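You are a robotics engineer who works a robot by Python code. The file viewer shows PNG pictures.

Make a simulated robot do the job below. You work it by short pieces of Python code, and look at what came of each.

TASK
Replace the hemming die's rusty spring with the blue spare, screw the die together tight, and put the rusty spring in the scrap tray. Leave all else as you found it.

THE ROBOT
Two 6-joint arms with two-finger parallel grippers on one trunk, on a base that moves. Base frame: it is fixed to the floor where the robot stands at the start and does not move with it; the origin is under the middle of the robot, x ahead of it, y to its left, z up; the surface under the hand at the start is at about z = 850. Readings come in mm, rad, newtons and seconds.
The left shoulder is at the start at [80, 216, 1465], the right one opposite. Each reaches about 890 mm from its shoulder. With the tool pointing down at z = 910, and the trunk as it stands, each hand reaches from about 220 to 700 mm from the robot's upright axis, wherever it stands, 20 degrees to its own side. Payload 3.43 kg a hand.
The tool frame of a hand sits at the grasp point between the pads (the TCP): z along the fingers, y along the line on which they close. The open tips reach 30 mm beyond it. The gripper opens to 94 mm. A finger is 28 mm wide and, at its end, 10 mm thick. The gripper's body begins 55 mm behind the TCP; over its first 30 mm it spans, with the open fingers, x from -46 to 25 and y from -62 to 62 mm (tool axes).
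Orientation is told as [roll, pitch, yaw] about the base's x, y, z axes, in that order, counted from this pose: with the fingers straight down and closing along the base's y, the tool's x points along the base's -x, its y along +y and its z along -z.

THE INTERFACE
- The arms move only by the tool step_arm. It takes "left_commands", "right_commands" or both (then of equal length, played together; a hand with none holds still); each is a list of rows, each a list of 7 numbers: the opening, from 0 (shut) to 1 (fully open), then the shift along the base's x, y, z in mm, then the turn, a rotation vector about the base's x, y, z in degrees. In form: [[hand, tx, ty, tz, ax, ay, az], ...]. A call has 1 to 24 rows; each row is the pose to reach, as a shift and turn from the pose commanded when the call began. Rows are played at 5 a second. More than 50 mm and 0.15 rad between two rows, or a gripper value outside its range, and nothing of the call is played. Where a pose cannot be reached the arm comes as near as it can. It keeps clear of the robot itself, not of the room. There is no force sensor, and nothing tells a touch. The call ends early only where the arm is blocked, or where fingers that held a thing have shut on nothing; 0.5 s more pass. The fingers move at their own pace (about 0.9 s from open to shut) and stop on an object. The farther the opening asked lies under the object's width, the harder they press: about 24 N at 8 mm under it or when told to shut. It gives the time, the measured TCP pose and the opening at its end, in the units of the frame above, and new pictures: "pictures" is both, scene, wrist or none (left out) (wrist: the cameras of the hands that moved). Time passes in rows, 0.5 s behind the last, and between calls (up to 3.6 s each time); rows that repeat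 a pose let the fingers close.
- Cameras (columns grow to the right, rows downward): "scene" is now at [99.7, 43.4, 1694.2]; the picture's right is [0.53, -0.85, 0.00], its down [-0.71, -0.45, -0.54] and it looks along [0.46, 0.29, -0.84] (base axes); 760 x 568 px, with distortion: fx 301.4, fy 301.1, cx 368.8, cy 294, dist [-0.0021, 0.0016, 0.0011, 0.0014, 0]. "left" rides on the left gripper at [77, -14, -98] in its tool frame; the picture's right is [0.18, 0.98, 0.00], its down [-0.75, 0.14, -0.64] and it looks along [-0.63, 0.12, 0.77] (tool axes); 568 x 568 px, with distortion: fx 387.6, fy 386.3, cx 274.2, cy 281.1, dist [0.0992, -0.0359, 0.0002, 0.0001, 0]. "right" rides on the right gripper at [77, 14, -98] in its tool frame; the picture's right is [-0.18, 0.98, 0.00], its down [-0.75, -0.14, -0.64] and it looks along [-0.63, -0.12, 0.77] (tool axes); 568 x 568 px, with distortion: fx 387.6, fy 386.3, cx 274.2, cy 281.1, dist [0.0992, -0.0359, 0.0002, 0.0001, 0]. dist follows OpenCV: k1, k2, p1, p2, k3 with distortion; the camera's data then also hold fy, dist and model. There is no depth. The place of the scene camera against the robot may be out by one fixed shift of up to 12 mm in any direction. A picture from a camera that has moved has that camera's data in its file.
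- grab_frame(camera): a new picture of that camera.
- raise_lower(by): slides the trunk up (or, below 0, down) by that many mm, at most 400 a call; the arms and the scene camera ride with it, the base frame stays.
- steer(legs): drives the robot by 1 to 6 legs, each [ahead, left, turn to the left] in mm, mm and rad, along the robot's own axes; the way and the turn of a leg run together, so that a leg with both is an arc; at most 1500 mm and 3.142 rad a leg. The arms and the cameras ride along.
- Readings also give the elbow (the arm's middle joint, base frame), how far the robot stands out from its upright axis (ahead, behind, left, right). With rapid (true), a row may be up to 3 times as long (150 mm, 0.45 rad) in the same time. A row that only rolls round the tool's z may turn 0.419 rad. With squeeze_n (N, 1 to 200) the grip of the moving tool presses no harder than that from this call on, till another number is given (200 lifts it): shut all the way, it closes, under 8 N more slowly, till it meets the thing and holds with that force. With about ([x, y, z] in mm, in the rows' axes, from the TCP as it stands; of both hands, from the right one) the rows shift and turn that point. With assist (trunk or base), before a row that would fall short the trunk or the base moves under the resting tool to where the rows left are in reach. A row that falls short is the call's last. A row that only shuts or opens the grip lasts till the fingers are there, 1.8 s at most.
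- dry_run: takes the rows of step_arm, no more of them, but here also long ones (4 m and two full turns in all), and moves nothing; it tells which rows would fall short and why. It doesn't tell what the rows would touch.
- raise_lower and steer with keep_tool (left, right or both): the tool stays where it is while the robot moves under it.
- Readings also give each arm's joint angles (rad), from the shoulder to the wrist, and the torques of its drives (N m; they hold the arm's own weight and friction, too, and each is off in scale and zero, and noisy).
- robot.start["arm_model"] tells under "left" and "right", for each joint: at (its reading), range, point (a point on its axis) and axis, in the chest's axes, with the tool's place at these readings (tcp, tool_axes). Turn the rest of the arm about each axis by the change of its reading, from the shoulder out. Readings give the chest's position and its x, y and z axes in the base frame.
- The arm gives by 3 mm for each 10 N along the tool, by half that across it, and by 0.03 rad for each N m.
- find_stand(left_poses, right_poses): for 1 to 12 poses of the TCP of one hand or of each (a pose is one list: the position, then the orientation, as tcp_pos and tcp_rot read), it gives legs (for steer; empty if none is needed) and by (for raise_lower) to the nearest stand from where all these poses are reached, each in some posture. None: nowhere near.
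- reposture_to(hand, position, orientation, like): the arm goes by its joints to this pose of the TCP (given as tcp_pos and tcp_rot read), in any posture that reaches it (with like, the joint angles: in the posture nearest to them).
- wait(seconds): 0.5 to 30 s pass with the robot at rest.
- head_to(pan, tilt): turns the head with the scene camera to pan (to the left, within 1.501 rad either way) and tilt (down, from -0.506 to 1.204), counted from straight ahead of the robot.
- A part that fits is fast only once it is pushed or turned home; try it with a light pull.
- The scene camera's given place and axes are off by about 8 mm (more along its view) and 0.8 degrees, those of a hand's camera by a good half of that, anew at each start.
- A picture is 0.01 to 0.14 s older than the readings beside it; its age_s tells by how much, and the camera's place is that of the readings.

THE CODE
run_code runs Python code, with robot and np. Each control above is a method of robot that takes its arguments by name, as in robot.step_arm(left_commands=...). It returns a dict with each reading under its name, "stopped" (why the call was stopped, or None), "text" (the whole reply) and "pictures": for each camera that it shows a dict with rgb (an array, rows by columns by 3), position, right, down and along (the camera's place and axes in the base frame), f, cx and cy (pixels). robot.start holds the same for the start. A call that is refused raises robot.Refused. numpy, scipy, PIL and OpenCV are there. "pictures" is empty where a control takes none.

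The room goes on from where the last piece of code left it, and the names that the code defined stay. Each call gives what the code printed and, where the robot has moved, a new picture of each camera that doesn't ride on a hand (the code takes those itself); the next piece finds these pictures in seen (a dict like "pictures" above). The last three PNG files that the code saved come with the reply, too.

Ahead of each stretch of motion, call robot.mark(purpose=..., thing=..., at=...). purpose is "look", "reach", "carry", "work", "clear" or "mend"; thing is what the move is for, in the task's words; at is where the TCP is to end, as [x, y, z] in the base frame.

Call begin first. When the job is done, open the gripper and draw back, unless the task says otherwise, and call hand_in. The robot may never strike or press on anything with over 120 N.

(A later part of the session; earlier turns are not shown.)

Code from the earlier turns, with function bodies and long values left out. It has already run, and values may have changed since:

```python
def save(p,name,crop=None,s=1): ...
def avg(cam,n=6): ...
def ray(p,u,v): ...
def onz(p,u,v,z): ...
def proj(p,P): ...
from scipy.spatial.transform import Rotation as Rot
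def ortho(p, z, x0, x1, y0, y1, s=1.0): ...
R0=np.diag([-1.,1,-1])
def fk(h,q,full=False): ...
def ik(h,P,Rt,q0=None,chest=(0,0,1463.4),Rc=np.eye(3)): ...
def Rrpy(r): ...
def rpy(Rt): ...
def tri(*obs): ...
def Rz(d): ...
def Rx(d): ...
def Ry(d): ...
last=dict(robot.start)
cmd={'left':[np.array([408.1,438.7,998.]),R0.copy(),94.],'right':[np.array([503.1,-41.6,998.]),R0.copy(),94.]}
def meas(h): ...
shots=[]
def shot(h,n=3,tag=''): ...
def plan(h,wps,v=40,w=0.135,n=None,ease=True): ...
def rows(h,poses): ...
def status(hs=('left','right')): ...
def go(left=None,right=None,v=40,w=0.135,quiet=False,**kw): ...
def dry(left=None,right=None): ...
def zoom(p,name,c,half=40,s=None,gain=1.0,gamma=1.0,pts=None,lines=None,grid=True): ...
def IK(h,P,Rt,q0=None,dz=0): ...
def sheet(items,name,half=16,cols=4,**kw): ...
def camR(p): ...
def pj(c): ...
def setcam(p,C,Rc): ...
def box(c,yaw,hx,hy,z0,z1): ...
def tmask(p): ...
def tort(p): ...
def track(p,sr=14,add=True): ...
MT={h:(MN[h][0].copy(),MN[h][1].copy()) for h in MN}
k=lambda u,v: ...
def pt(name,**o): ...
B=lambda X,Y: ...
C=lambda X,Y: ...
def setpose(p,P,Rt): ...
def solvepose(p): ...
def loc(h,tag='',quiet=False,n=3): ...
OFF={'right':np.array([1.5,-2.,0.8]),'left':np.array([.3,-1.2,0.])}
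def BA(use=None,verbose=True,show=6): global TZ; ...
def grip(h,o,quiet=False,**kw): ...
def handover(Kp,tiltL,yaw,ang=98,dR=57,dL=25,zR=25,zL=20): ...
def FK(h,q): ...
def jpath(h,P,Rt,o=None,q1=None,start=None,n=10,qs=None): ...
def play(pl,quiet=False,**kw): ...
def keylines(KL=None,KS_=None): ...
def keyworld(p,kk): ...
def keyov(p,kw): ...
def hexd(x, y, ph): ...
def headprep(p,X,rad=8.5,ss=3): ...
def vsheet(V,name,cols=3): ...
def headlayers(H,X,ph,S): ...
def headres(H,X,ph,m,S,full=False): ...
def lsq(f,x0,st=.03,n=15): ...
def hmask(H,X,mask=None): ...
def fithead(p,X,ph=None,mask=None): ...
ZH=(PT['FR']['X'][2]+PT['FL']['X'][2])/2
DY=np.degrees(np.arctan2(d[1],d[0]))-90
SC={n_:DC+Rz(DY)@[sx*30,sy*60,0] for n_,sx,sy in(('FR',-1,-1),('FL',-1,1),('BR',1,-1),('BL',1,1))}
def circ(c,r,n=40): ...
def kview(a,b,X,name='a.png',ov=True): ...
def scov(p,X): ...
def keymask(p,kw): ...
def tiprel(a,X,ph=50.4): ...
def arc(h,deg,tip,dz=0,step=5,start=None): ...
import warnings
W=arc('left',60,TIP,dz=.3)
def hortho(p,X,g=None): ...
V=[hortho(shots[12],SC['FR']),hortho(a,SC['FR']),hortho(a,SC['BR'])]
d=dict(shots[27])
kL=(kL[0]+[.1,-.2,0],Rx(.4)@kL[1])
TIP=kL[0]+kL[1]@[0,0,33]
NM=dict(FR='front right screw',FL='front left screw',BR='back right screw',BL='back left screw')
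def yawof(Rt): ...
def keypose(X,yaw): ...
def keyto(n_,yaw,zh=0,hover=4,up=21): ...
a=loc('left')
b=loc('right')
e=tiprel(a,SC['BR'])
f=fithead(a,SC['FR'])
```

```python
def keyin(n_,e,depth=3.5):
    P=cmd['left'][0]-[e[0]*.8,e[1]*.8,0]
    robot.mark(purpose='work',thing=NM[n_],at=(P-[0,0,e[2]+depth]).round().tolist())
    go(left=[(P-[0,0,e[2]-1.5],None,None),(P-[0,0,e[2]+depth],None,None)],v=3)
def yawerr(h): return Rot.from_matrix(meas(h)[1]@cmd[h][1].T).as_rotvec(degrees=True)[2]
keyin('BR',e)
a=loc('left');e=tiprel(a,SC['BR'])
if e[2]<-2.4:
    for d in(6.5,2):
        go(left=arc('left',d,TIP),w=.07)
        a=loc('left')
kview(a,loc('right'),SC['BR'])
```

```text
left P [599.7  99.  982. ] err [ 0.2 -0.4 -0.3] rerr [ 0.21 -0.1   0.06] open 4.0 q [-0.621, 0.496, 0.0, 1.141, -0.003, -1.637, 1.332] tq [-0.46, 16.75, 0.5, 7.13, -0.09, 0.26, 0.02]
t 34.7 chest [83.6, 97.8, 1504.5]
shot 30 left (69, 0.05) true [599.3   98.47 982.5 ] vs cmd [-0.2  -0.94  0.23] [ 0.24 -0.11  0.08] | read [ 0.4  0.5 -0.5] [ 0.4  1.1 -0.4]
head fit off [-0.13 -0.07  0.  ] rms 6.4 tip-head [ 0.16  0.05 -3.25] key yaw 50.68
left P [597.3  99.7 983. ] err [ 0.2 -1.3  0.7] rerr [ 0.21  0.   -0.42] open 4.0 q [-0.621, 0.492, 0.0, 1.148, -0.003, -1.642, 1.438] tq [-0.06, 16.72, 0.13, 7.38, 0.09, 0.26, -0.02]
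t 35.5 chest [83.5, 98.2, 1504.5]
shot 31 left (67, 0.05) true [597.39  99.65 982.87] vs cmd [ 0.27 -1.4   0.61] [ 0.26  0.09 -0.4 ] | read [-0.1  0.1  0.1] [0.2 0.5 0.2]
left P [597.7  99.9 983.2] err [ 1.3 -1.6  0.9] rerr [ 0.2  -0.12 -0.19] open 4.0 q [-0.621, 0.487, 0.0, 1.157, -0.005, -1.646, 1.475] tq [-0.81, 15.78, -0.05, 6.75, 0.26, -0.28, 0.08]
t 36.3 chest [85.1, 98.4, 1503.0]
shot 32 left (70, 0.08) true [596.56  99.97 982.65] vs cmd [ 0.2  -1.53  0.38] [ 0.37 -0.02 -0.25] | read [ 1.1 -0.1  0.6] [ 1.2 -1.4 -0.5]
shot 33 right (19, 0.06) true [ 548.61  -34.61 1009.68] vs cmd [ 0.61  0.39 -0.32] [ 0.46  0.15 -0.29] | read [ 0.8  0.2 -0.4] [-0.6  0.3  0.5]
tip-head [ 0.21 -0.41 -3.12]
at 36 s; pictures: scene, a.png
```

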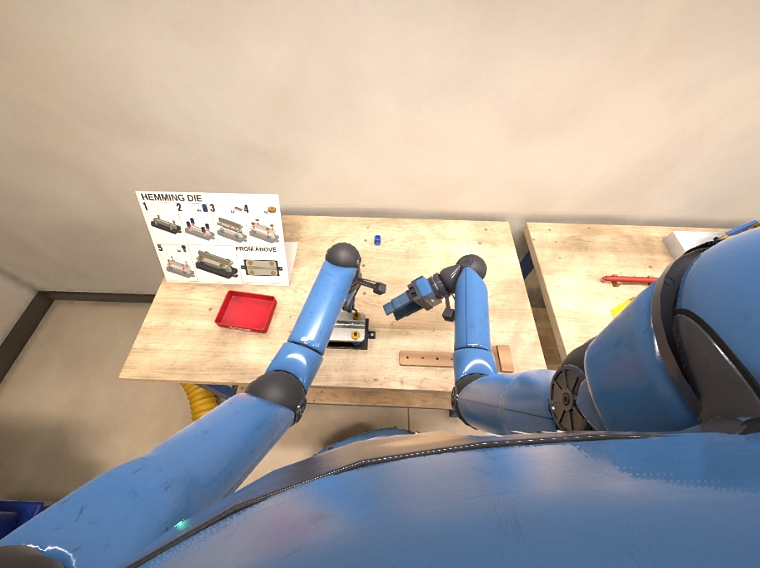

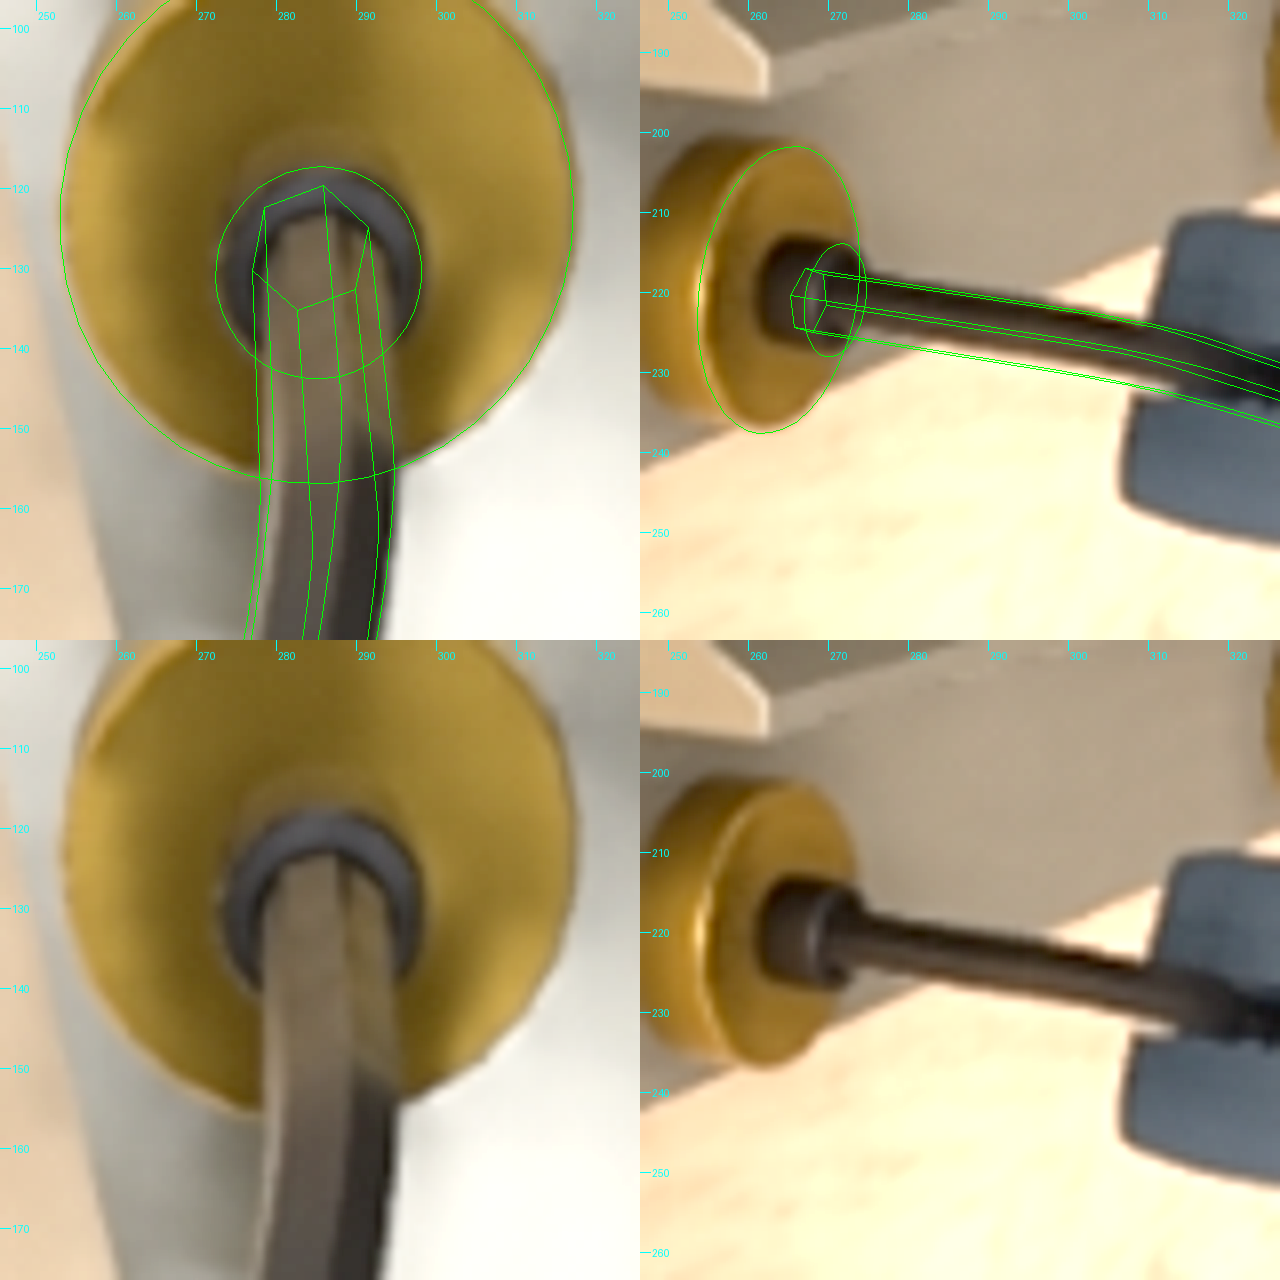

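```python
go(left=arc('left',71.5,TIP,dz=.25),quiet=True)
V=[]
for n_ in('BL','FL'):
    keyto(n_,50.6)
    a=loc('left');e=tiprel(a,SC[n_]); assert np.hypot(*e[:2])<2
    keyin(n_,e)
    a=loc('left');e=tiprel(a,SC[n_]); V.append(np.asarray(zoom(a,None,(284,135),40,s=5,gain=1.5,gamma=.7)))
    assert e[2]<-2.4
    go(left=arc('left',80,TIP,dz=.25))
    a=loc('left');e=tiprel(a,SC[n_]); V.append(np.asarray(zoom(a,None,(284,135),40,s=5,gain=1.5,gamma=.7)))
vsheet(V,'a.png',2); save(a,'l.png',s=1.8)
```

```text
left P [619.8 216.4 988.3] err [ 0.5 -1.7 -1.2] rerr [ 0.02 -0.24 -0.01] open 4.0 q [-0.391, 0.429, 0.0, 1.267, -0.003, -1.695, 1.1] tq [-0.91, 16.13, 0.29, 7.34, -0.12, 0.07, -0.05]
t 42.1 chest [84.9, 98.6, 1502.9]
shot 34 left (91, 0.08) true [619.03 216.55 989.  ] vs cmd [-0.26 -1.54 -0.47] [ 0.15 -0.1  -0.01] | read [ 0.8 -0.1 -0.7] [0.4 0.2 0.5]
head fit off [-0.46 -0.24  0.  ] rms 6.3 tip-head [ 0.09 -0.05  3.3 ] key yaw 50.49
left P [619.8 215.9 982.9] err [ 0.6 -2.2  0.2] rerr [ 0.06 -0.2   0.05] open 4.0 q [-0.391, 0.431, 0.0, 1.248, -0.003, -1.674, 1.101] tq [-0.1, 15.88, 0.27, 6.87, -0.11, 0.09, -0.08]
t 43.1 chest [84.8, 98.5, 1503.0]
shot 35 left (93, 0.07) true [619.09 216.42 982.86] vs cmd [-0.13 -1.72  0.19] [ 0.14 -0.17  0.05] | read [ 0.7 -0.5  0. ] [ 1.3 -0.3 -0.9]
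head fit off [-0.28 -0.1   0.  ] rms 4.2 tip-head [ 0.06 -0.35 -2.86] key yaw 50.56
left P [585.8 215.7 983. ] err [-0.7 -1.3  0.1] rerr [ 0.26 -0.3  -0.08] open 4.0 q [-0.41, 0.333, 0.0, 1.4, -0.007, -1.728, 2.512] tq [-0.97, 14.43, -0.1, 6.82, 0.18, -0.31, -0.12]
t 45.9 chest [85.5, 98.8, 1502.9]
shot 36 left (24, 0.07) true [586.5  215.44 982.93] vs cmd [-0.05 -1.52  0.  ] [ 0.3  -0.23 -0.09] | read [-0.7  0.3  0.1] [ 1.8  1.6 -0.5]
head fit off [-0.36 -0.08  0.  ] rms 8.0 tip-head [ 0.24 -0.02 -2.72] key yaw 130.42
left P [561.  227.1 988.8] err [ 0.9 -1.  -0.7] rerr [ 0.11  0.13 -0.07] open 4.0 q [-0.396, 0.258, 0.0, 1.525, -0.002, -1.785, 1.103] tq [-0.28, 12.6, 0.14, 7.22, -0.08, -0.08, 0.07]
t 49.0 chest [84.8, 98.5, 1503.0]
shot 37 left (89, 0.07) true [560.66 226.29 989.18] vs cmd [ 0.52 -1.82 -0.29] [ 0.21  0.22 -0.12] | read [ 0.3  0.8 -0.4] [ 0.2 -0.6 -0.3]
head fit off [-0.27 -0.29  0.  ] rms 7.1 tip-head [ 0.33 -0.2   3.55] key yaw 50.39
left P [560.9 225.8 981.4] err [ 1.  -2.5 -1. ] rerr [0.15 0.1  0.05] open 4.0 q [-0.396, 0.257, 0.0, 1.508, -0.002, -1.768, 1.105] tq [-0.33, 12.99, -0.01, 6.86, -0.01, 0.03, -0.06]
t 49.9 chest [84.7, 98.6, 1502.9]
shot 38 left (80, 0.07) true [560.37 226.54 982.86] vs cmd [ 0.5  -1.74  0.43] [ 0.22  0.23 -0.04] | read [ 0.5 -0.7 -1.5] [ 1.2 -0.1 -0.1]
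head fit off [-0.13  0.    0.  ] rms 5.4 tip-head [-0.07 -0.26 -2.78] key yaw 50.47
left P [527.5 225.5 983.9] err [ 0.3 -1.6  1.2] rerr [ 0.2  -0.06  0.21] open 4.0 q [-0.417, 0.166, 0.0, 1.63, -0.002, -1.798, 2.524] tq [-0.29, 9.7, 0.16, 6.54, 0.15, -0.35, -0.13]
t 52.7 chest [84.9, 98.7, 1503.0]
shot 39 left (40, 0.05) true [527.5  225.46 983.16] vs cmd [ 0.3  -1.65  0.48] [0.07 0.08 0.22] | read [0.  0.  0.7] [ 1.5  1.  -0.3]
head fit off [-0.34 -0.1   0.  ] rms 7.5 tip-head [ 0.17 -0.15 -2.52] key yaw 130.72
at 53 s; pictures: scene, a.png, l.png
```

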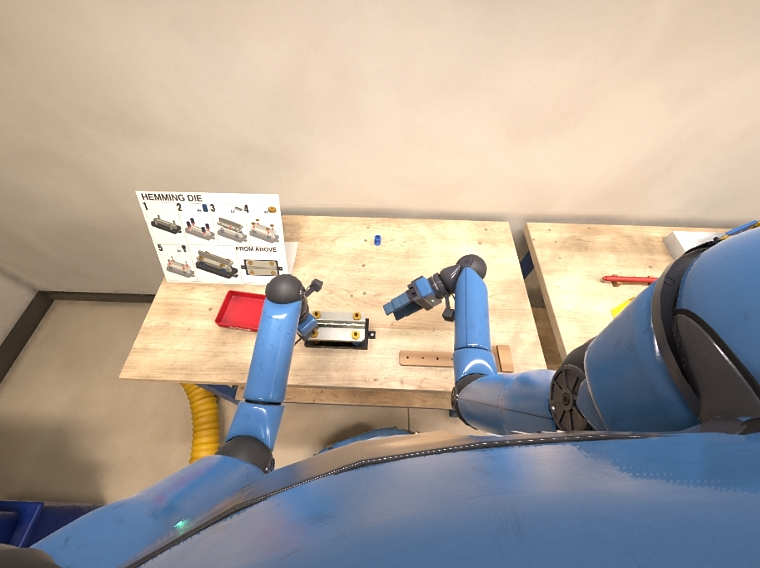

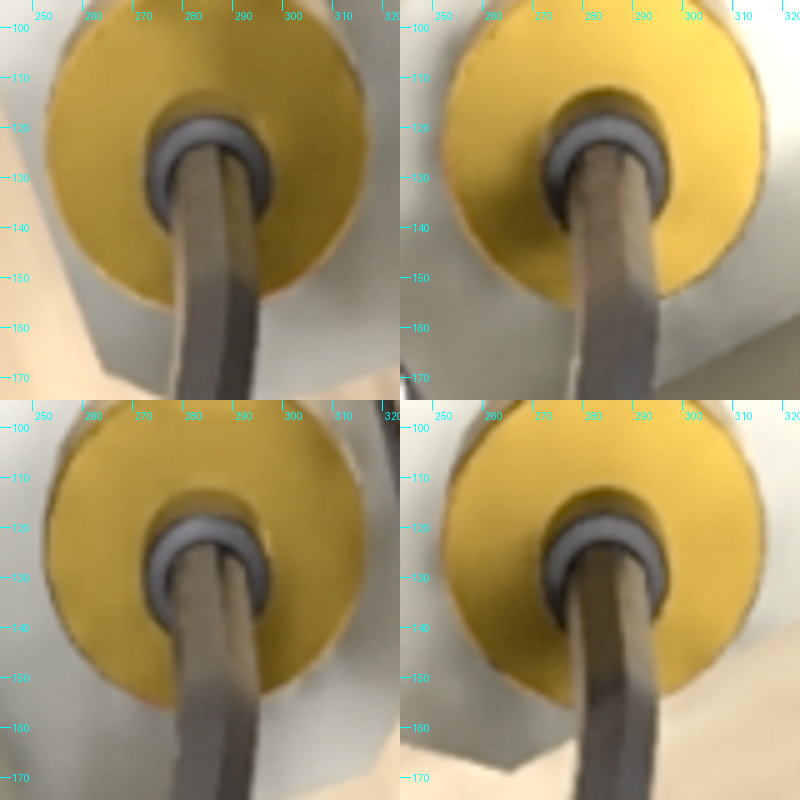

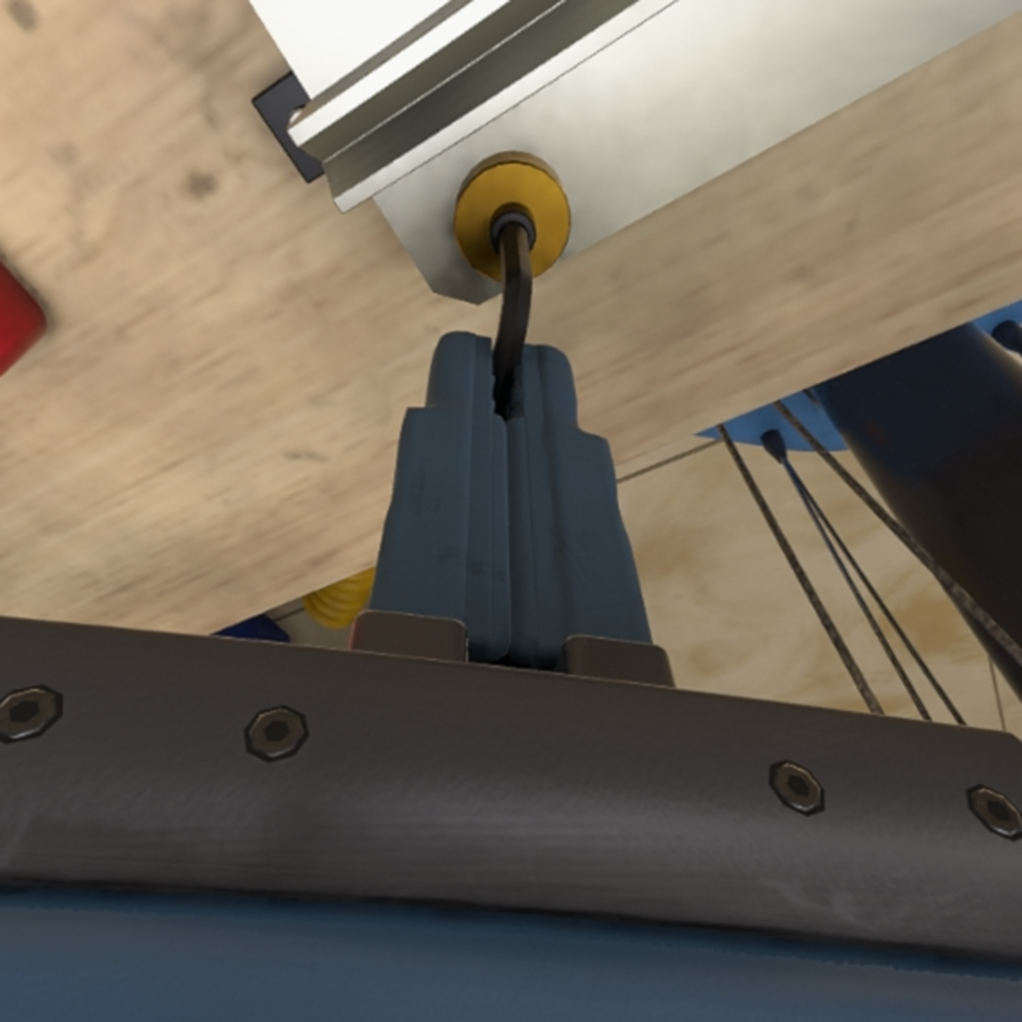

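```python
def totool(p,u,v,ax,val):
    o,d=ray(p,u,v); o=p['Rt'].T@(o-p['Pt']); d=p['Rt'].T@d; return o+d*(val-o[ax])/d[ax]
for uv in((589,372),(600,430),(622,434),(392,395),(383,460),(352,476)): print(totool(shots[10],*k(*uv),0,11.5).round(1))
LPARK=(np.array([570,360,960.]),Rz(-5)@Rx(-50)@R0,None)
OFF['right']=np.array([.3,.3,0])
def rpose(X,phi,o=None): return (np.array(X,float)-OFF['right'],Rz(DY+phi)@R0,o)
P=cmd['left'][0]; s=[P+[0,5,28],cmd['left'][1],0]
WL=[(P+[0,0,8],None,None),(s[0],None,None)]+jpath('left',LPARK[0]+[0,-15,25],LPARK[1],start=s)+[LPARK]
print([(w[0]+(cmd['left'][1] if w[1] is None else w[1])@TIP).round() for w in WL])
T=rpose(SC['FR']+[0,0,30+28],-95,17); WR=jpath('right',*T)+[rpose(SC['FR']+[0,0,30+13],-95)]
print([w[0].round() for w in WR])
robot.mark(purpose='clear',thing='hex key',at=(P+[0,0,8]).round().tolist())
go(left=WL[:1],v=5,quiet=True)
robot.mark(purpose='reach',thing='front right screw',at=WR[-1][0].round().tolist())
go(left=WL[1:],right=WR,v=20)
a=loc('left');b=loc('right');save(a,'l.png',s=1.8);save(b,'r.png',s=1.8)
```

```text
[11.5 20.1 26.2]
[11.5 19.9  5.8]
[11.5 23.4  3.6]
[ 11.5 -20.6  30. ]
[ 11.5 -19.6   6.9]
[ 11.5 -24.9   3.3]
[array([544., 208., 935.]), array([544., 213., 955.]), array([541., 214., 946.]), array([538., 217., 940.]), array([534., 221., 937.]), array([531., 228., 936.]), array([529., 237., 937.]), array([528., 247., 939.]), array([529., 260., 941.]), array([531., 274., 944.]), array([535., 288., 946.]), array([541., 304., 949.]), array([541., 319., 924.])]
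[array([ 544.,  -19., 1000.]), array([541.,  -4., 992.]), array([537.,  10., 985.]), array([534.,  22., 980.]), array([532.,  33., 976.]), array([530.,  44., 975.]), array([528.,  55., 975.]), array([527.,  66., 977.]), array([526.,  77., 981.]), array([524.,  88., 987.]), array([524.,  88., 972.])]
left P [570.7 358.  960. ] err [ 0.7 -2.   0. ] rerr [-0.21 -0.16  0.24] open 4.0 q [0.222, 0.459, 0.0, 0.895, 0.771, -1.778, -0.485] tq [-1.05, 15.28, 0.25, 6.56, 0.78, -0.57, 0.02]
right P [523.6  87.4 973.3] err [-0.7 -1.   0.8] rerr [-0.41 -0.19 -0.23] open 17.2 q [-0.358, 0.054, 0.0, 1.738, -0.009, -1.794, 2.36] tq [1.25, 9.4, -0.08, 6.67, 0.17, 0.09, -0.23]
t 58.7 chest [85.1, 98.7, 1503.9]
shot 40 left (9, 0.13) true [570.71 359.05 959.82] vs cmd [ 0.71 -0.95 -0.18] [-0.09 -0.21  0.22] | read [-0.  -1.   0.2] [ 0.2 -0.9  0.4]
shot 41 right (36, 0.06) true [523.66  87.68 972.35] vs cmd [-0.69 -0.68 -0.15] [-0.44 -0.17 -0.17] | read [-0.1 -0.3  1. ] [-0.1 -0.6 -0.5]
at 59 s; pictures: scene, l.png, r.png
```

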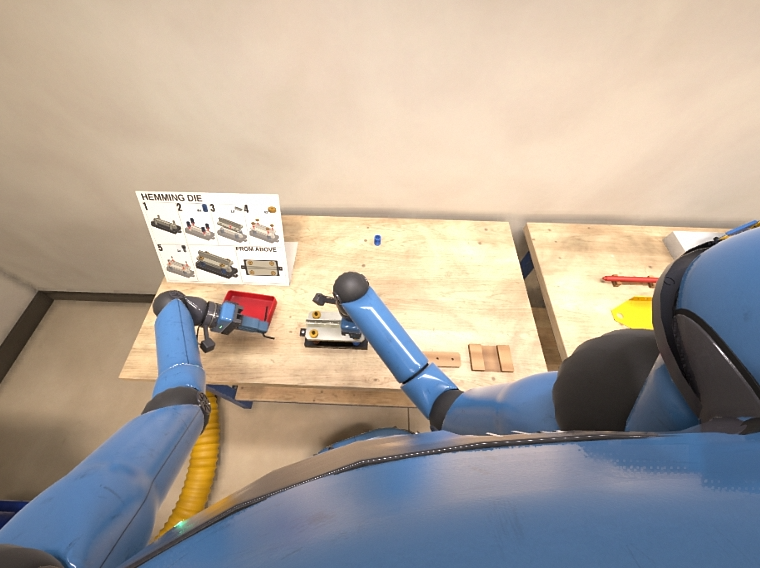

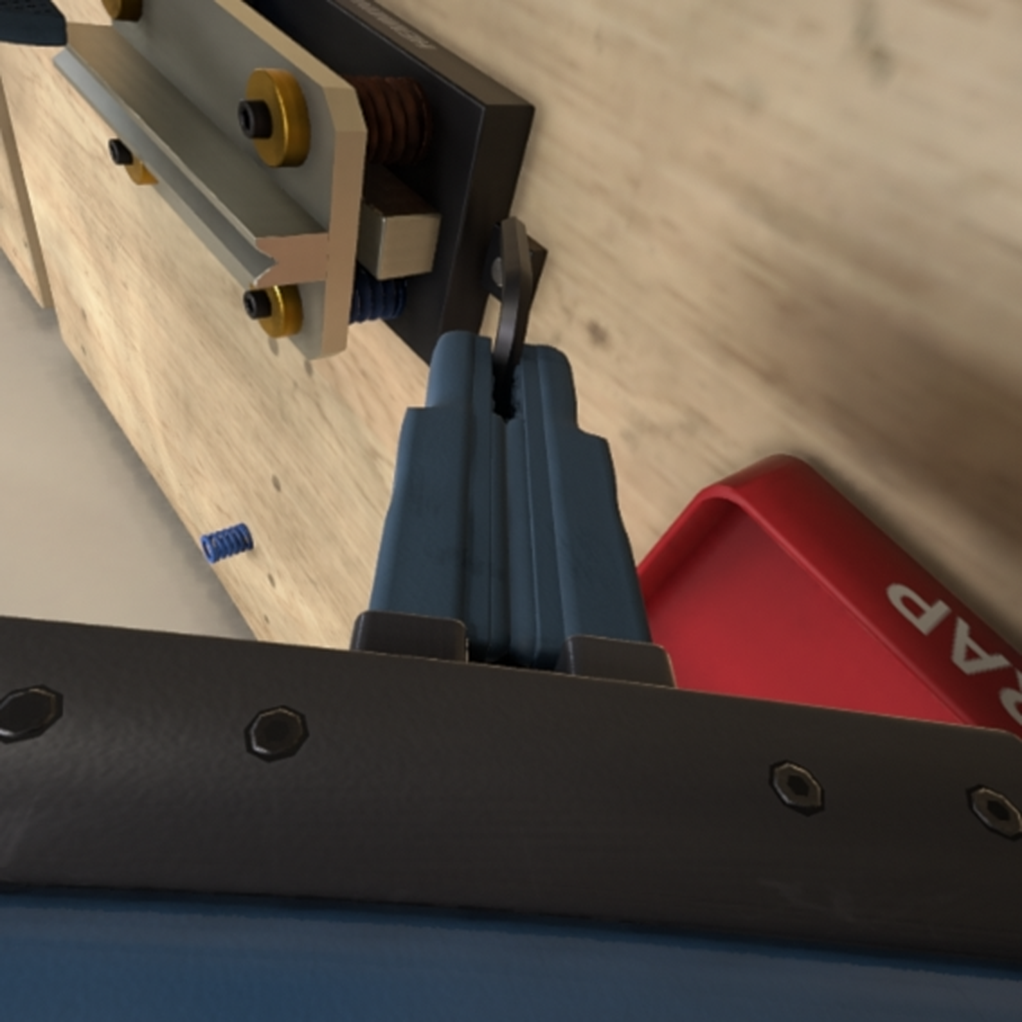

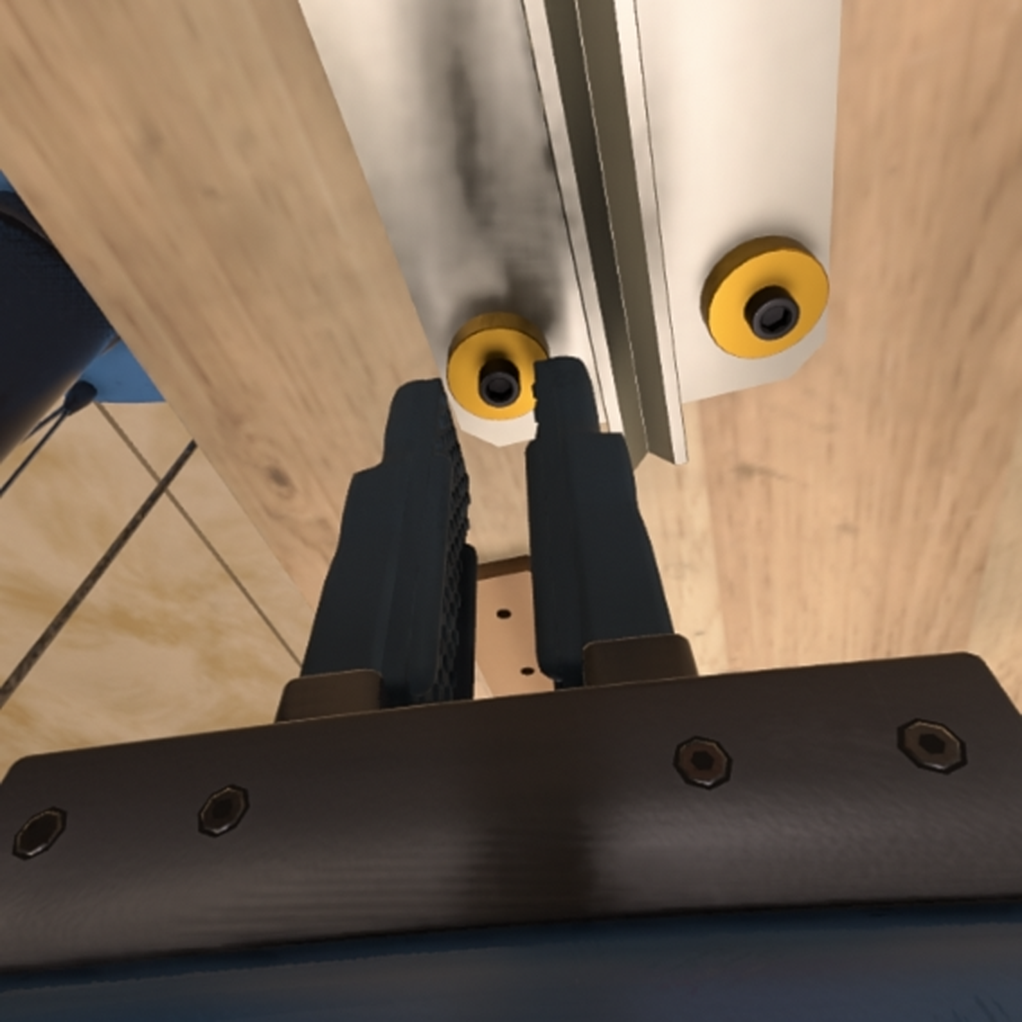

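```python
for n_ in('FR','BR'):
    f=fithead(b,SC[n_]+[0,0,.25]); print(n_,f['X']-SC[n_],f['ph'],f['rms'],b['Rt'].T@(f['X']-b['Pt']))
    if n_=='FR': hx=f['X']
tip=b['Pt']+b['Rt']@[0,0,30]; print(tip-hx)
RCOR=Rot.from_rotvec([.35,.15,0],degrees=True).as_matrix()
OFF['right']=np.array([-.6,-.7,0])
def rpose(X,phi,o=None): return (np.array(X,float)-OFF['right'],RCOR@Rz(DY+phi)@R0,o)
Cl=MT['left'][0]; LP2=arc('left',-12,Cl,step=12)[0]
q=setpose(dict(a),LP2[0],LP2[1]); print([proj(q,x).round() for x in SC.values()],LP2[0]+LP2[1]@TIP)
T=rpose(np.r_[hx[:2],ZH+25.3],-95)
robot.mark(purpose='reach',thing='front right screw',at=T[0].round().tolist())
go(left=[LP2],right=[T],v=8)
a=loc('left');b=loc('right')
def both(a,b,X,name='a.png',ha=45,hb=64):
    vsheet([np.asarray(zoom(p,None,proj(p,X)[0],hf,s=10,gain=1.5,gamma=.75).resize((640,640))) for p,hf in((a,ha),(b,hb))],name,2)
both(a,b,SC['FR']); print(b['Pt']+b['Rt']@[0,0,30]-SC['FR'])
```

```text
FR [-0.221 -0.237  0.25 ] 16.761560803500416 17.60690202150581 [ 1.194  0.346 42.595]
BR [-0.112 -0.405  0.25 ] 5.913148718601531 11.790879381783444 [ 6.468 60.25  42.846]
[-0.676 -0.969 12.601]
[array([[ 77., 112.]]), array([[155., 164.]]), array([[ 91., 189.]]), array([[162., 253.]])] [516.948 312.88  924.414]
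left P [553.9 345.1 958.5] err [-0.1 -1.9 -1.5] rerr [-0.22 -0.05 -0.02] open 4.0 q [0.175, 0.492, 0.0, 0.838, 0.7, -1.869, -0.625] tq [0.16, 16.16, 0.35, 6.17, 0.92, -0.64, 0.02]
right P [526.   89.2 954.6] err [ 1.   0.1 -0.2] rerr [-0.35 -0.39 -0.  ] open 17.2 q [-0.354, 0.051, 0.0, 1.684, -0.002, -1.731, 2.356] tq [0.96, 8.76, 0.34, 6.34, 0.15, 0.13, -0.16]
t 60.0 chest [85.1, 98.8, 1503.8]
shot 42 left (11, 0.15) true [554.5  345.45 959.06] vs cmd [ 0.55 -1.51 -0.94] [-0.16 -0.13 -0.  ] | read [-0.6 -0.4 -0.6] [ 0.  -0.8 -0.1]
shot 43 right (13, 0.04) true [524.97  88.68 954.25] vs cmd [-0.05 -0.44 -0.55] [-0.34 -0.33 -0.13] | read [1.  0.5 0.4] [-0.4  0.2 -0.1]
[ 0.42   0.033 -5.251]
at 60 s; pictures: scene, a.png
```

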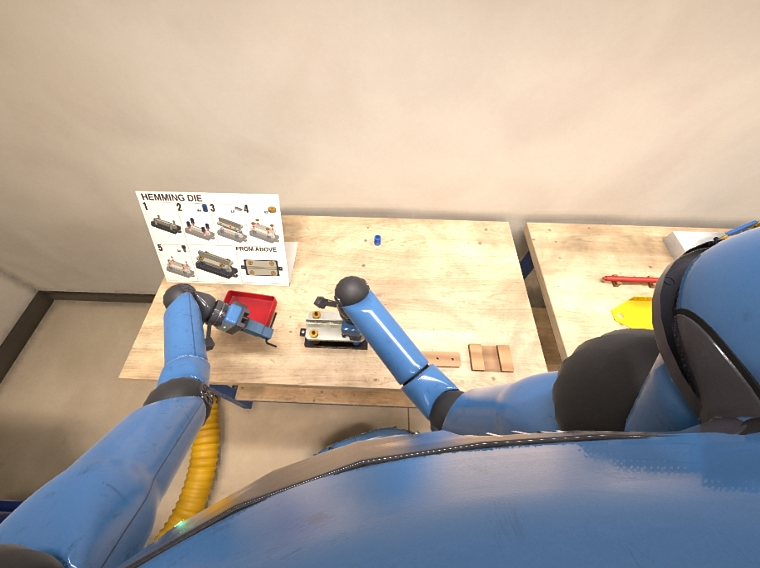

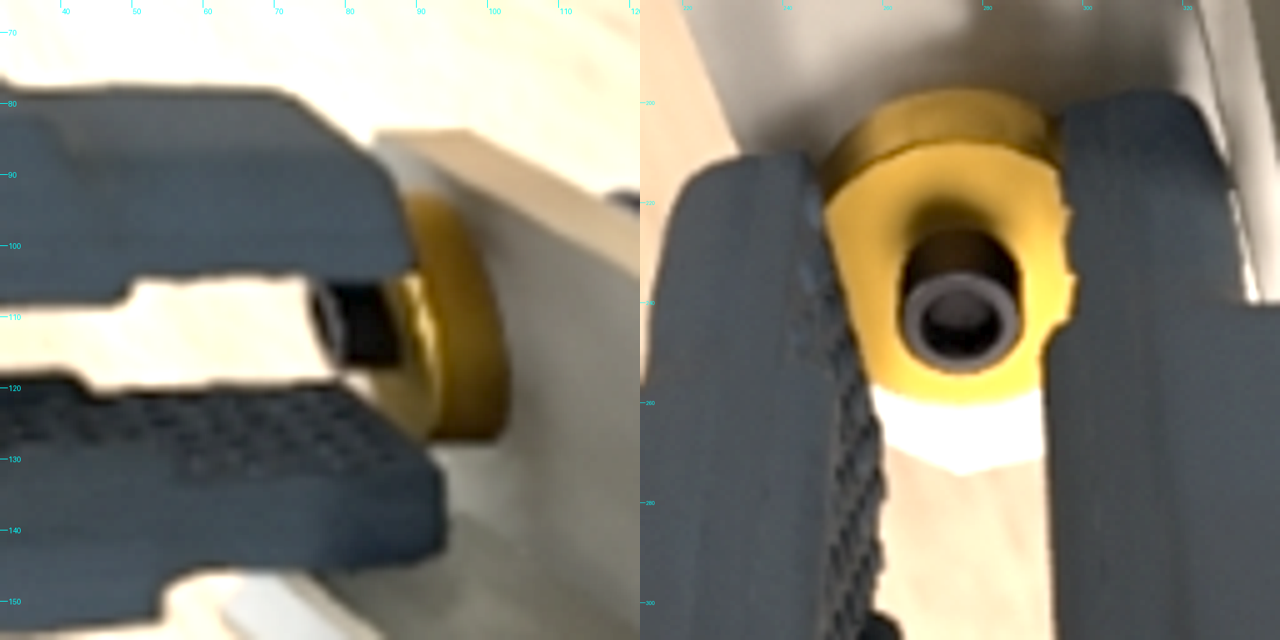

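```python
def rows(h,poses):
    out=[];pv=np.zeros(3)
    for P,Rt,o in poses:
        v=Rot.from_matrix(Rt@cmd[h][1].T).as_rotvec(degrees=True); n=np.linalg.norm(v)
        if n>1e-6:
            v2=v*(1-360/n)
            if np.linalg.norm(v2-pv)<np.linalg.norm(v-pv): v=v2
        pv=v; out.append([float(np.clip(o/94,0,1))]+list(map(float,P-cmd[h][0]))+list(map(float,v)))
    return out
cmd['right'][1]=cmd['right'][1]@Rot.from_rotvec([-.42,-.22,.17],degrees=True).as_matrix(); RCOR=np.eye(3); print(np.degrees(rpy(cmd['right'][1])))
def rollposes(s,deg,mx=23.7):
    n=2
    wt=lambda n:np.r_[.6,np.ones(n-2),.45]
    while wt(n).sum()*mx<abs(deg): n+=1
    return [(s[0],s[1]@Rz(-deg*t),s[2]) for t in np.cumsum(wt(n))/wt(n).sum()]
robot.mark(purpose='work',thing='front right screw',at=cmd['right'][0].round().tolist())
s=(cmd['right'][0]+[-.4,-.1,.6],Rz(DY-95)@R0,17); play({'right':[s,(s[0],s[1],0)]})
play({'right':rollposes(cmd['right'],293)})
a=loc('left');b=loc('right');both(a,b,SC['FR']); print(b['Pt']+b['Rt']@[0,0,30]-SC['FR']); print(last['text'])
```

```text
[   0.186    0.081 -104.791]
right P [524.9  88.  954.7] err [ 0.3 -1.  -0.7] rerr [ 0.1   0.15 -0.  ] open 8.6 q [-0.353, 0.054, 0.0, 1.684, 0.003, -1.74, 2.356] tq [0.4, 8.71, 0.17, 6.32, 0.22, -0.01, -0.15]
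t 60.8 chest [85.0, 98.7, 1503.9]
right P [524.7  88.5 955.8] err [ 0.1 -0.5  0.4] rerr [ 0.1  -0.28  0.08] open 8.6 q [-0.356, 0.049, 0.0, 1.691, -0.002, -1.737, -2.759] tq [-0.01, 7.58, 0.06, 6.06, 0.6, -0.21, -0.18]
t 64.0 chest [85.2, 98.6, 1503.9]
shot 44 left (12, 0.11) true [554.23 345.49 959.13] vs cmd [ 0.28 -1.48 -0.87] [-0.21 -0.11  0.06] | read [-0.2 -0.5 -0.5] [ 0.3 -1.  -0.1]
shot 45 right (0, None) true [524.39  88.88 955.44] vs cmd [-0.23 -0.14  0.04] [ 0.08 -0.26  0.07] | read [ 0.3 -0.4  0.4] [-0.3  0.4 -0.4]
[-0.116  0.266 -4.057]
time_s: 64.0
left_tcp_pos: [554.0, 345.0, 958.6]
left_tcp_rot: [-0.877, -0.002, -0.296]
left_opening: 4.0
left_joint angles: [0.175, 0.492, 0.0, 0.838, 0.7, -1.869, -0.623]
left_joint torques: [-0.19, 15.69, 0.15, 5.89, 0.72, -0.56, -0.02]
left_elbow: [316.5, 395.3, 1203.2]
right_tcp_pos: [524.7, 88.5, 955.8]
right_tcp_rot: [-0.001, 0.005, -2.994]
right_opening: 8.6
right_joint angles: [-0.356, 0.049, 0.0, 1.691, -0.002, -1.737, -2.759]
right_joint torques: [-0.01, 7.58, 0.06, 6.06, 0.6, -0.21, -0.18]
right_elbow: [246.4, -72.8, 1146.1]
right joints allow a turn about the tool's z of: [5.76, -0.175]
trunk travel left (down, up): [-836.0, 4.0]
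robot x, y, heading: [86.1, 97.0, 0.175]
stands out: [635.0, 380.0, 376.0, 383.0]
chest position: [85.2, 98.6, 1503.9]
chest axes: [[0.9848, 0.1736, -0.0005], [-0.1736, 0.9848, 0.0001], [0.0005, 0.0, 1.0]]
head pan, tilt: [-0.3, 1.051]
at 64 s; pictures: scene, a.png
```

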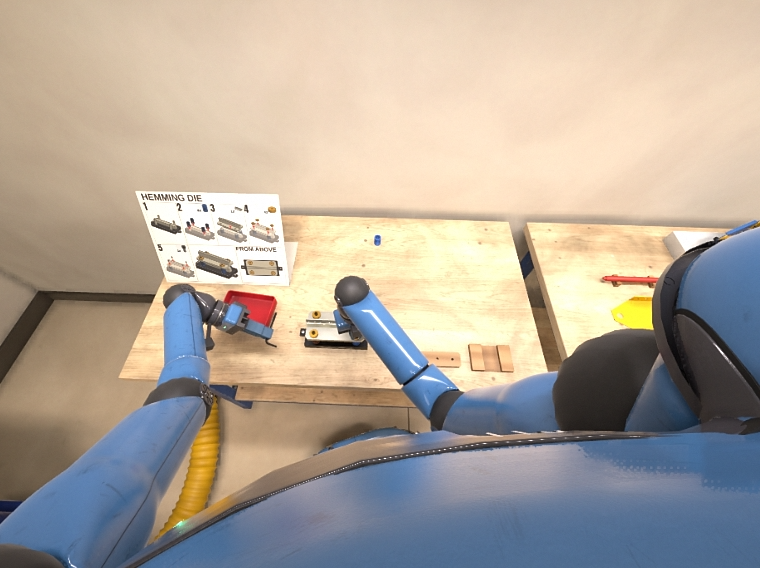

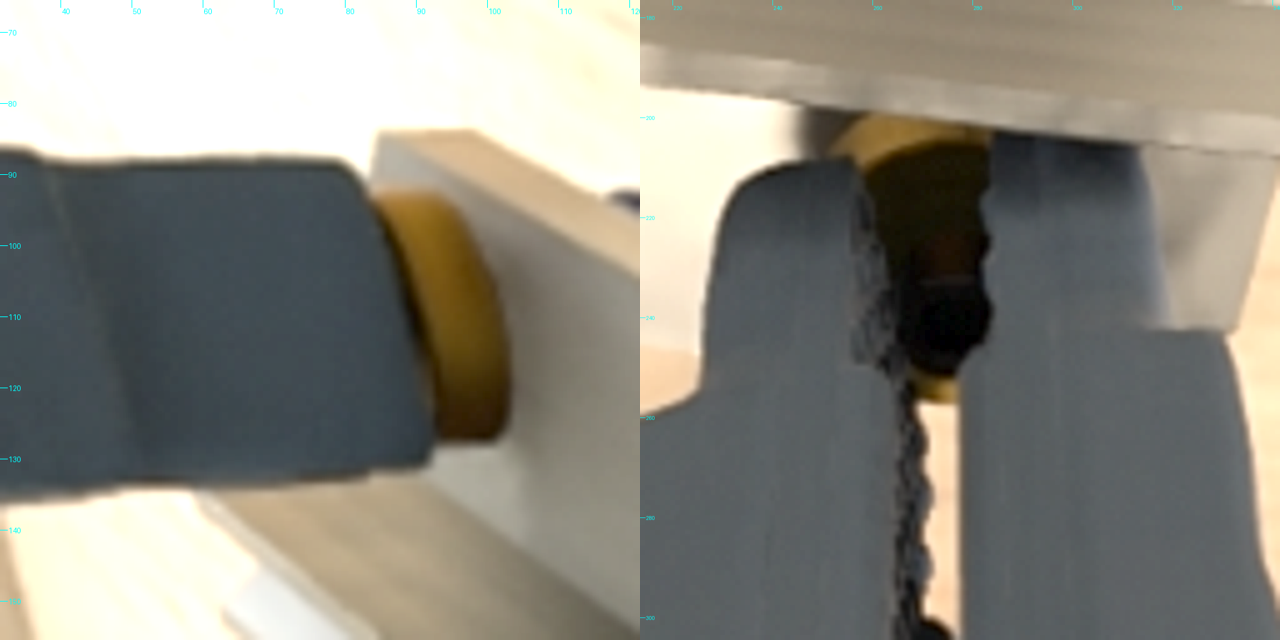

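```python
def backposes(s,deg,dz,o=15,ztop=None):
    P,Rt,_=s; up=np.r_[P[:2],max(P[2],ztop or ZH+42.5)]
    L_=[(P,Rt,o)]
    if up[2]>P[2]+.01: L_+=[(P+(up-P)*.6,Rt,o),(up,Rt,o)]
    L_+=rollposes(L_[-1],deg); R2=L_[-1][1]; P2=P+[0,0,dz]
    if up[2]-P2[2]>6: L_+=[(P2+(up-P2)*.35,R2,o)]
    return L_+[(P2,R2,o)]
def headz(b,n_,z0):
    # head height from its place in the picture, the screw axis being known
    X=SC[n_]+HOFF+[0,0,z0]; f=fithead(b,X); o,d=ray(b,*f['uv']); t=((X-o)[:2]@d[:2])/(d[:2]@d[:2]); Q=o+t*d
    return round(Q[2]-ZH,2),round(float(np.linalg.norm((Q-X)[:2])),2),round(f['ph'],1),round(f['rms'],1)
HOFF=np.array([-.2,-.1,0])
play({'right':backposes(cmd['right'],-293,.7)})
a=loc('left');b=loc('right');both(a,b,SC['FR']); print(b['Pt']+b['Rt']@[0,0,30]-SC['FR']); print(headz(shots[43],'FR',.25),headz(b,'FR',1))
```

```text
right P [524.8  88.6 956. ] err [ 0.2 -0.4 -0.1] rerr [ 0.24  0.23 -0.17] open 15.4 q [-0.351, 0.054, 0.0, 1.688, 0.005, -1.742, 2.354] tq [0.58, 9.31, 0.59, 6.52, 0.12, 0.11, -0.19]
t 68.6 chest [84.8, 98.7, 1503.9]
shot 46 left (12, 0.12) true [554.01 345.5  959.23] vs cmd [ 0.06 -1.47 -0.77] [-0.21 -0.12  0.05] | read [-0.3 -0.4 -0.5] [ 0.3 -0.9 -0.1]
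shot 47 right (13, 0.04) true [524.83  88.45 956.2 ] vs cmd [ 0.2  -0.56  0.1 ] [ 0.2   0.23 -0.16] | read [-0.   0.1 -0.2] [ 0.7 -0.2  0.4]
[ 0.061 -0.094 -3.298]
(np.float64(0.11), 0.01, np.float64(23.1), np.float64(17.1)) (np.float64(1.02), 0.12, np.float64(17.7), np.float64(22.4))
at 69 s; pictures: scene, a.png
```

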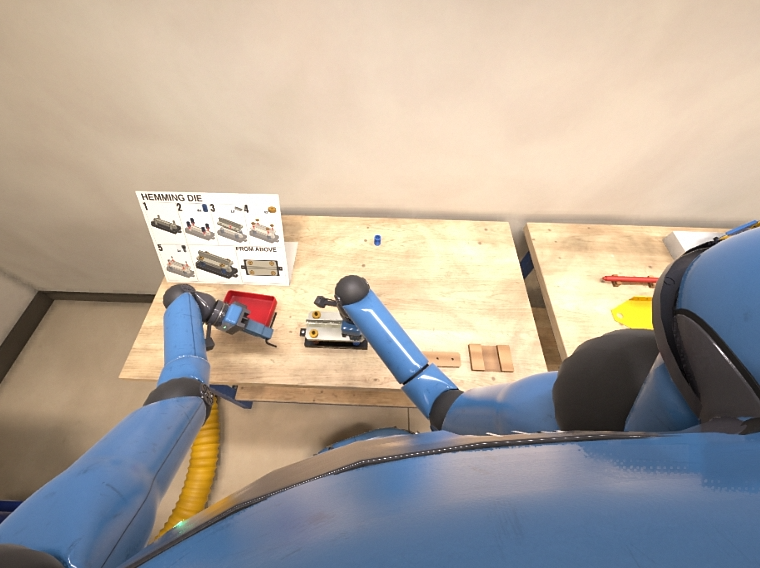

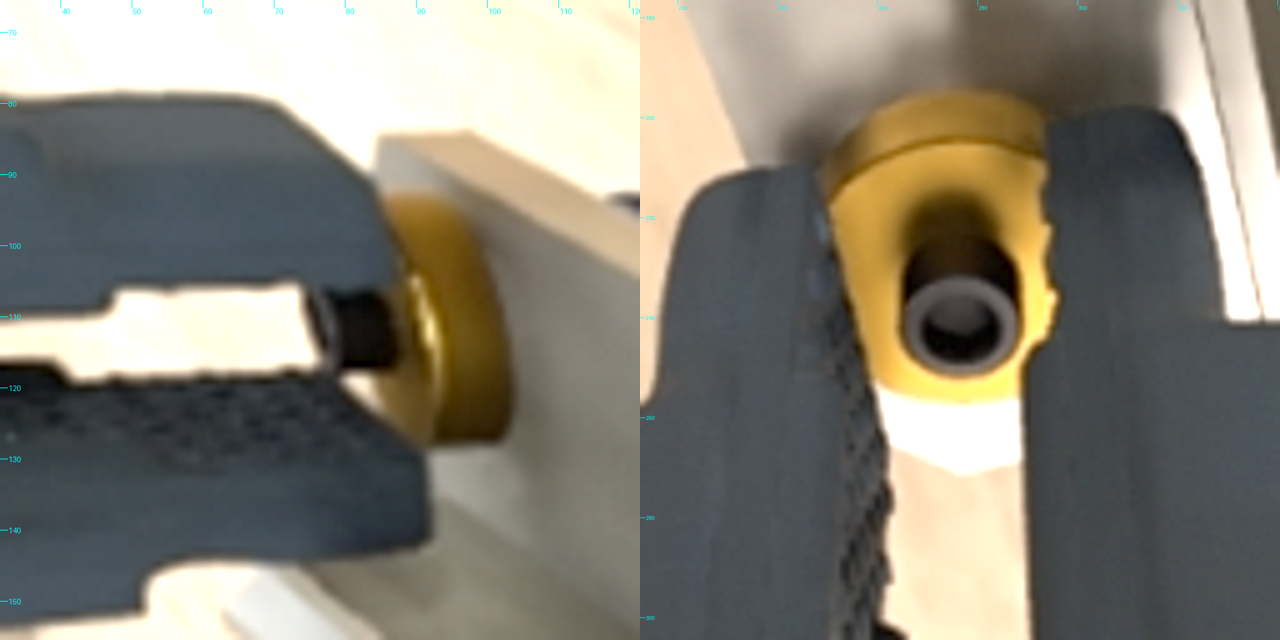

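```python
PITCH=293/360
def zerr(b): return b['P'][2]-b['cP'][2]
def outstroke(pull=0):
    s=(cmd['right'][0],cmd['right'][1],0); L_=[s]+rollposes(s,293)
    if pull: L_+=[(s[0]+[0,0,PITCH+pull],L_[-1][1],0)]
    play({'right':L_},quiet=True)
    return s[0]
zs={'FR':1.05}; V=[]; free=False
for st in range(2,8):
    pull=2.5 if st>=3 else 0
    P0=outstroke(pull); zs['FR']+=PITCH
    b=loc('right',quiet=True); print(st,'open',last['right_opening'],'zerr',round(zerr(b),2),last['right_joint angles'],last['right_joint torques'])
    a=avg('left',2);V.append(np.asarray(zoom(a,None,(80,110),33,s=6,gain=1.3,gamma=.75)))
    if last['right_opening']<7.5 or (pull and zerr(b)>-1.1): free=True; break
    play({'right':backposes(cmd['right'],-293,ZH+zs['FR']+25.3-cmd['right'][0][2])},quiet=True)
    b=loc('right',quiet=True); hz=headz(b,'FR',zs['FR']); print('  head',hz,'expected',zs['FR'],'tip',(b['Pt']+b['Rt']@[0,0,30]-SC['FR']).round(1))
    a=avg('left',2);V.append(np.asarray(zoom(a,None,(80,110),33,s=6,gain=1.3,gamma=.75)))
    if abs(hz[0]-zs['FR'])>.6: break
vsheet(V,'b.png'); a=loc('left');both(a,b,SC['FR'])
```

```text
2 open 8.4 zerr 1.66 [-0.356, 0.051, 0.0, 1.693, -0.002, -1.738, -2.766] [0.4, 8.82, 0.25, 6.47, 0.85, 0.25, -0.19]
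  head (np.float64(2.08), 0.02, np.float64(58.0), np.float64(22.9)) expected 1.863888888888889 tip [-0.5 -0.2 -2.1]
3 open 8.7 zerr -1.74 [-0.354, 0.054, 0.0, 1.695, 0.0, -1.751, -2.761] [0.32, 9.92, 0.4, 7.72, 0.33, -0.28, -0.13]
  head (np.float64(2.57), 0.5, np.float64(52.4), np.float64(26.6)) expected 2.677777777777778 tip [-0.9 -0.  -2.7]
4 open 9.0 zerr -2.99 [-0.356, 0.049, 0.0, 1.7, -0.003, -1.747, -2.759] [0.08, 9.69, 0.27, 7.34, 0.23, -0.14, -0.21]
  head (np.float64(3.26), 0.06, np.float64(51.5), np.float64(30.8)) expected 3.491666666666667 tip [ 0.1  0.6 -1.4]
5 open 8.9 zerr -3.68 [-0.354, 0.054, 0.0, 1.696, -0.002, -1.754, -2.759] [-0.09, 10.65, 0.31, 8.14, 0.37, -0.25, -0.08]
  head (np.float64(4.53), 0.19, np.float64(48.6), np.float64(31.6)) expected 4.305555555555556 tip [-0.  -0.1 -0.2]
6 open 9.0 zerr 0.59 [-0.354, 0.052, 0.0, 1.709, 0.0, -1.758, -2.761] [0.7, 9.8, 0.19, 5.97, 0.02, 0.04, -0.09]
shot 57 left (13, 0.11) true [553.96 346.05 959.44] vs cmd [ 0.01 -0.92 -0.56] [-0.24 -0.11  0.03] | read [-0.2  0.2 -0.1] [ 1.2 -1.7  0.1]
at 107 s; pictures: scene, b.png, a.png
```

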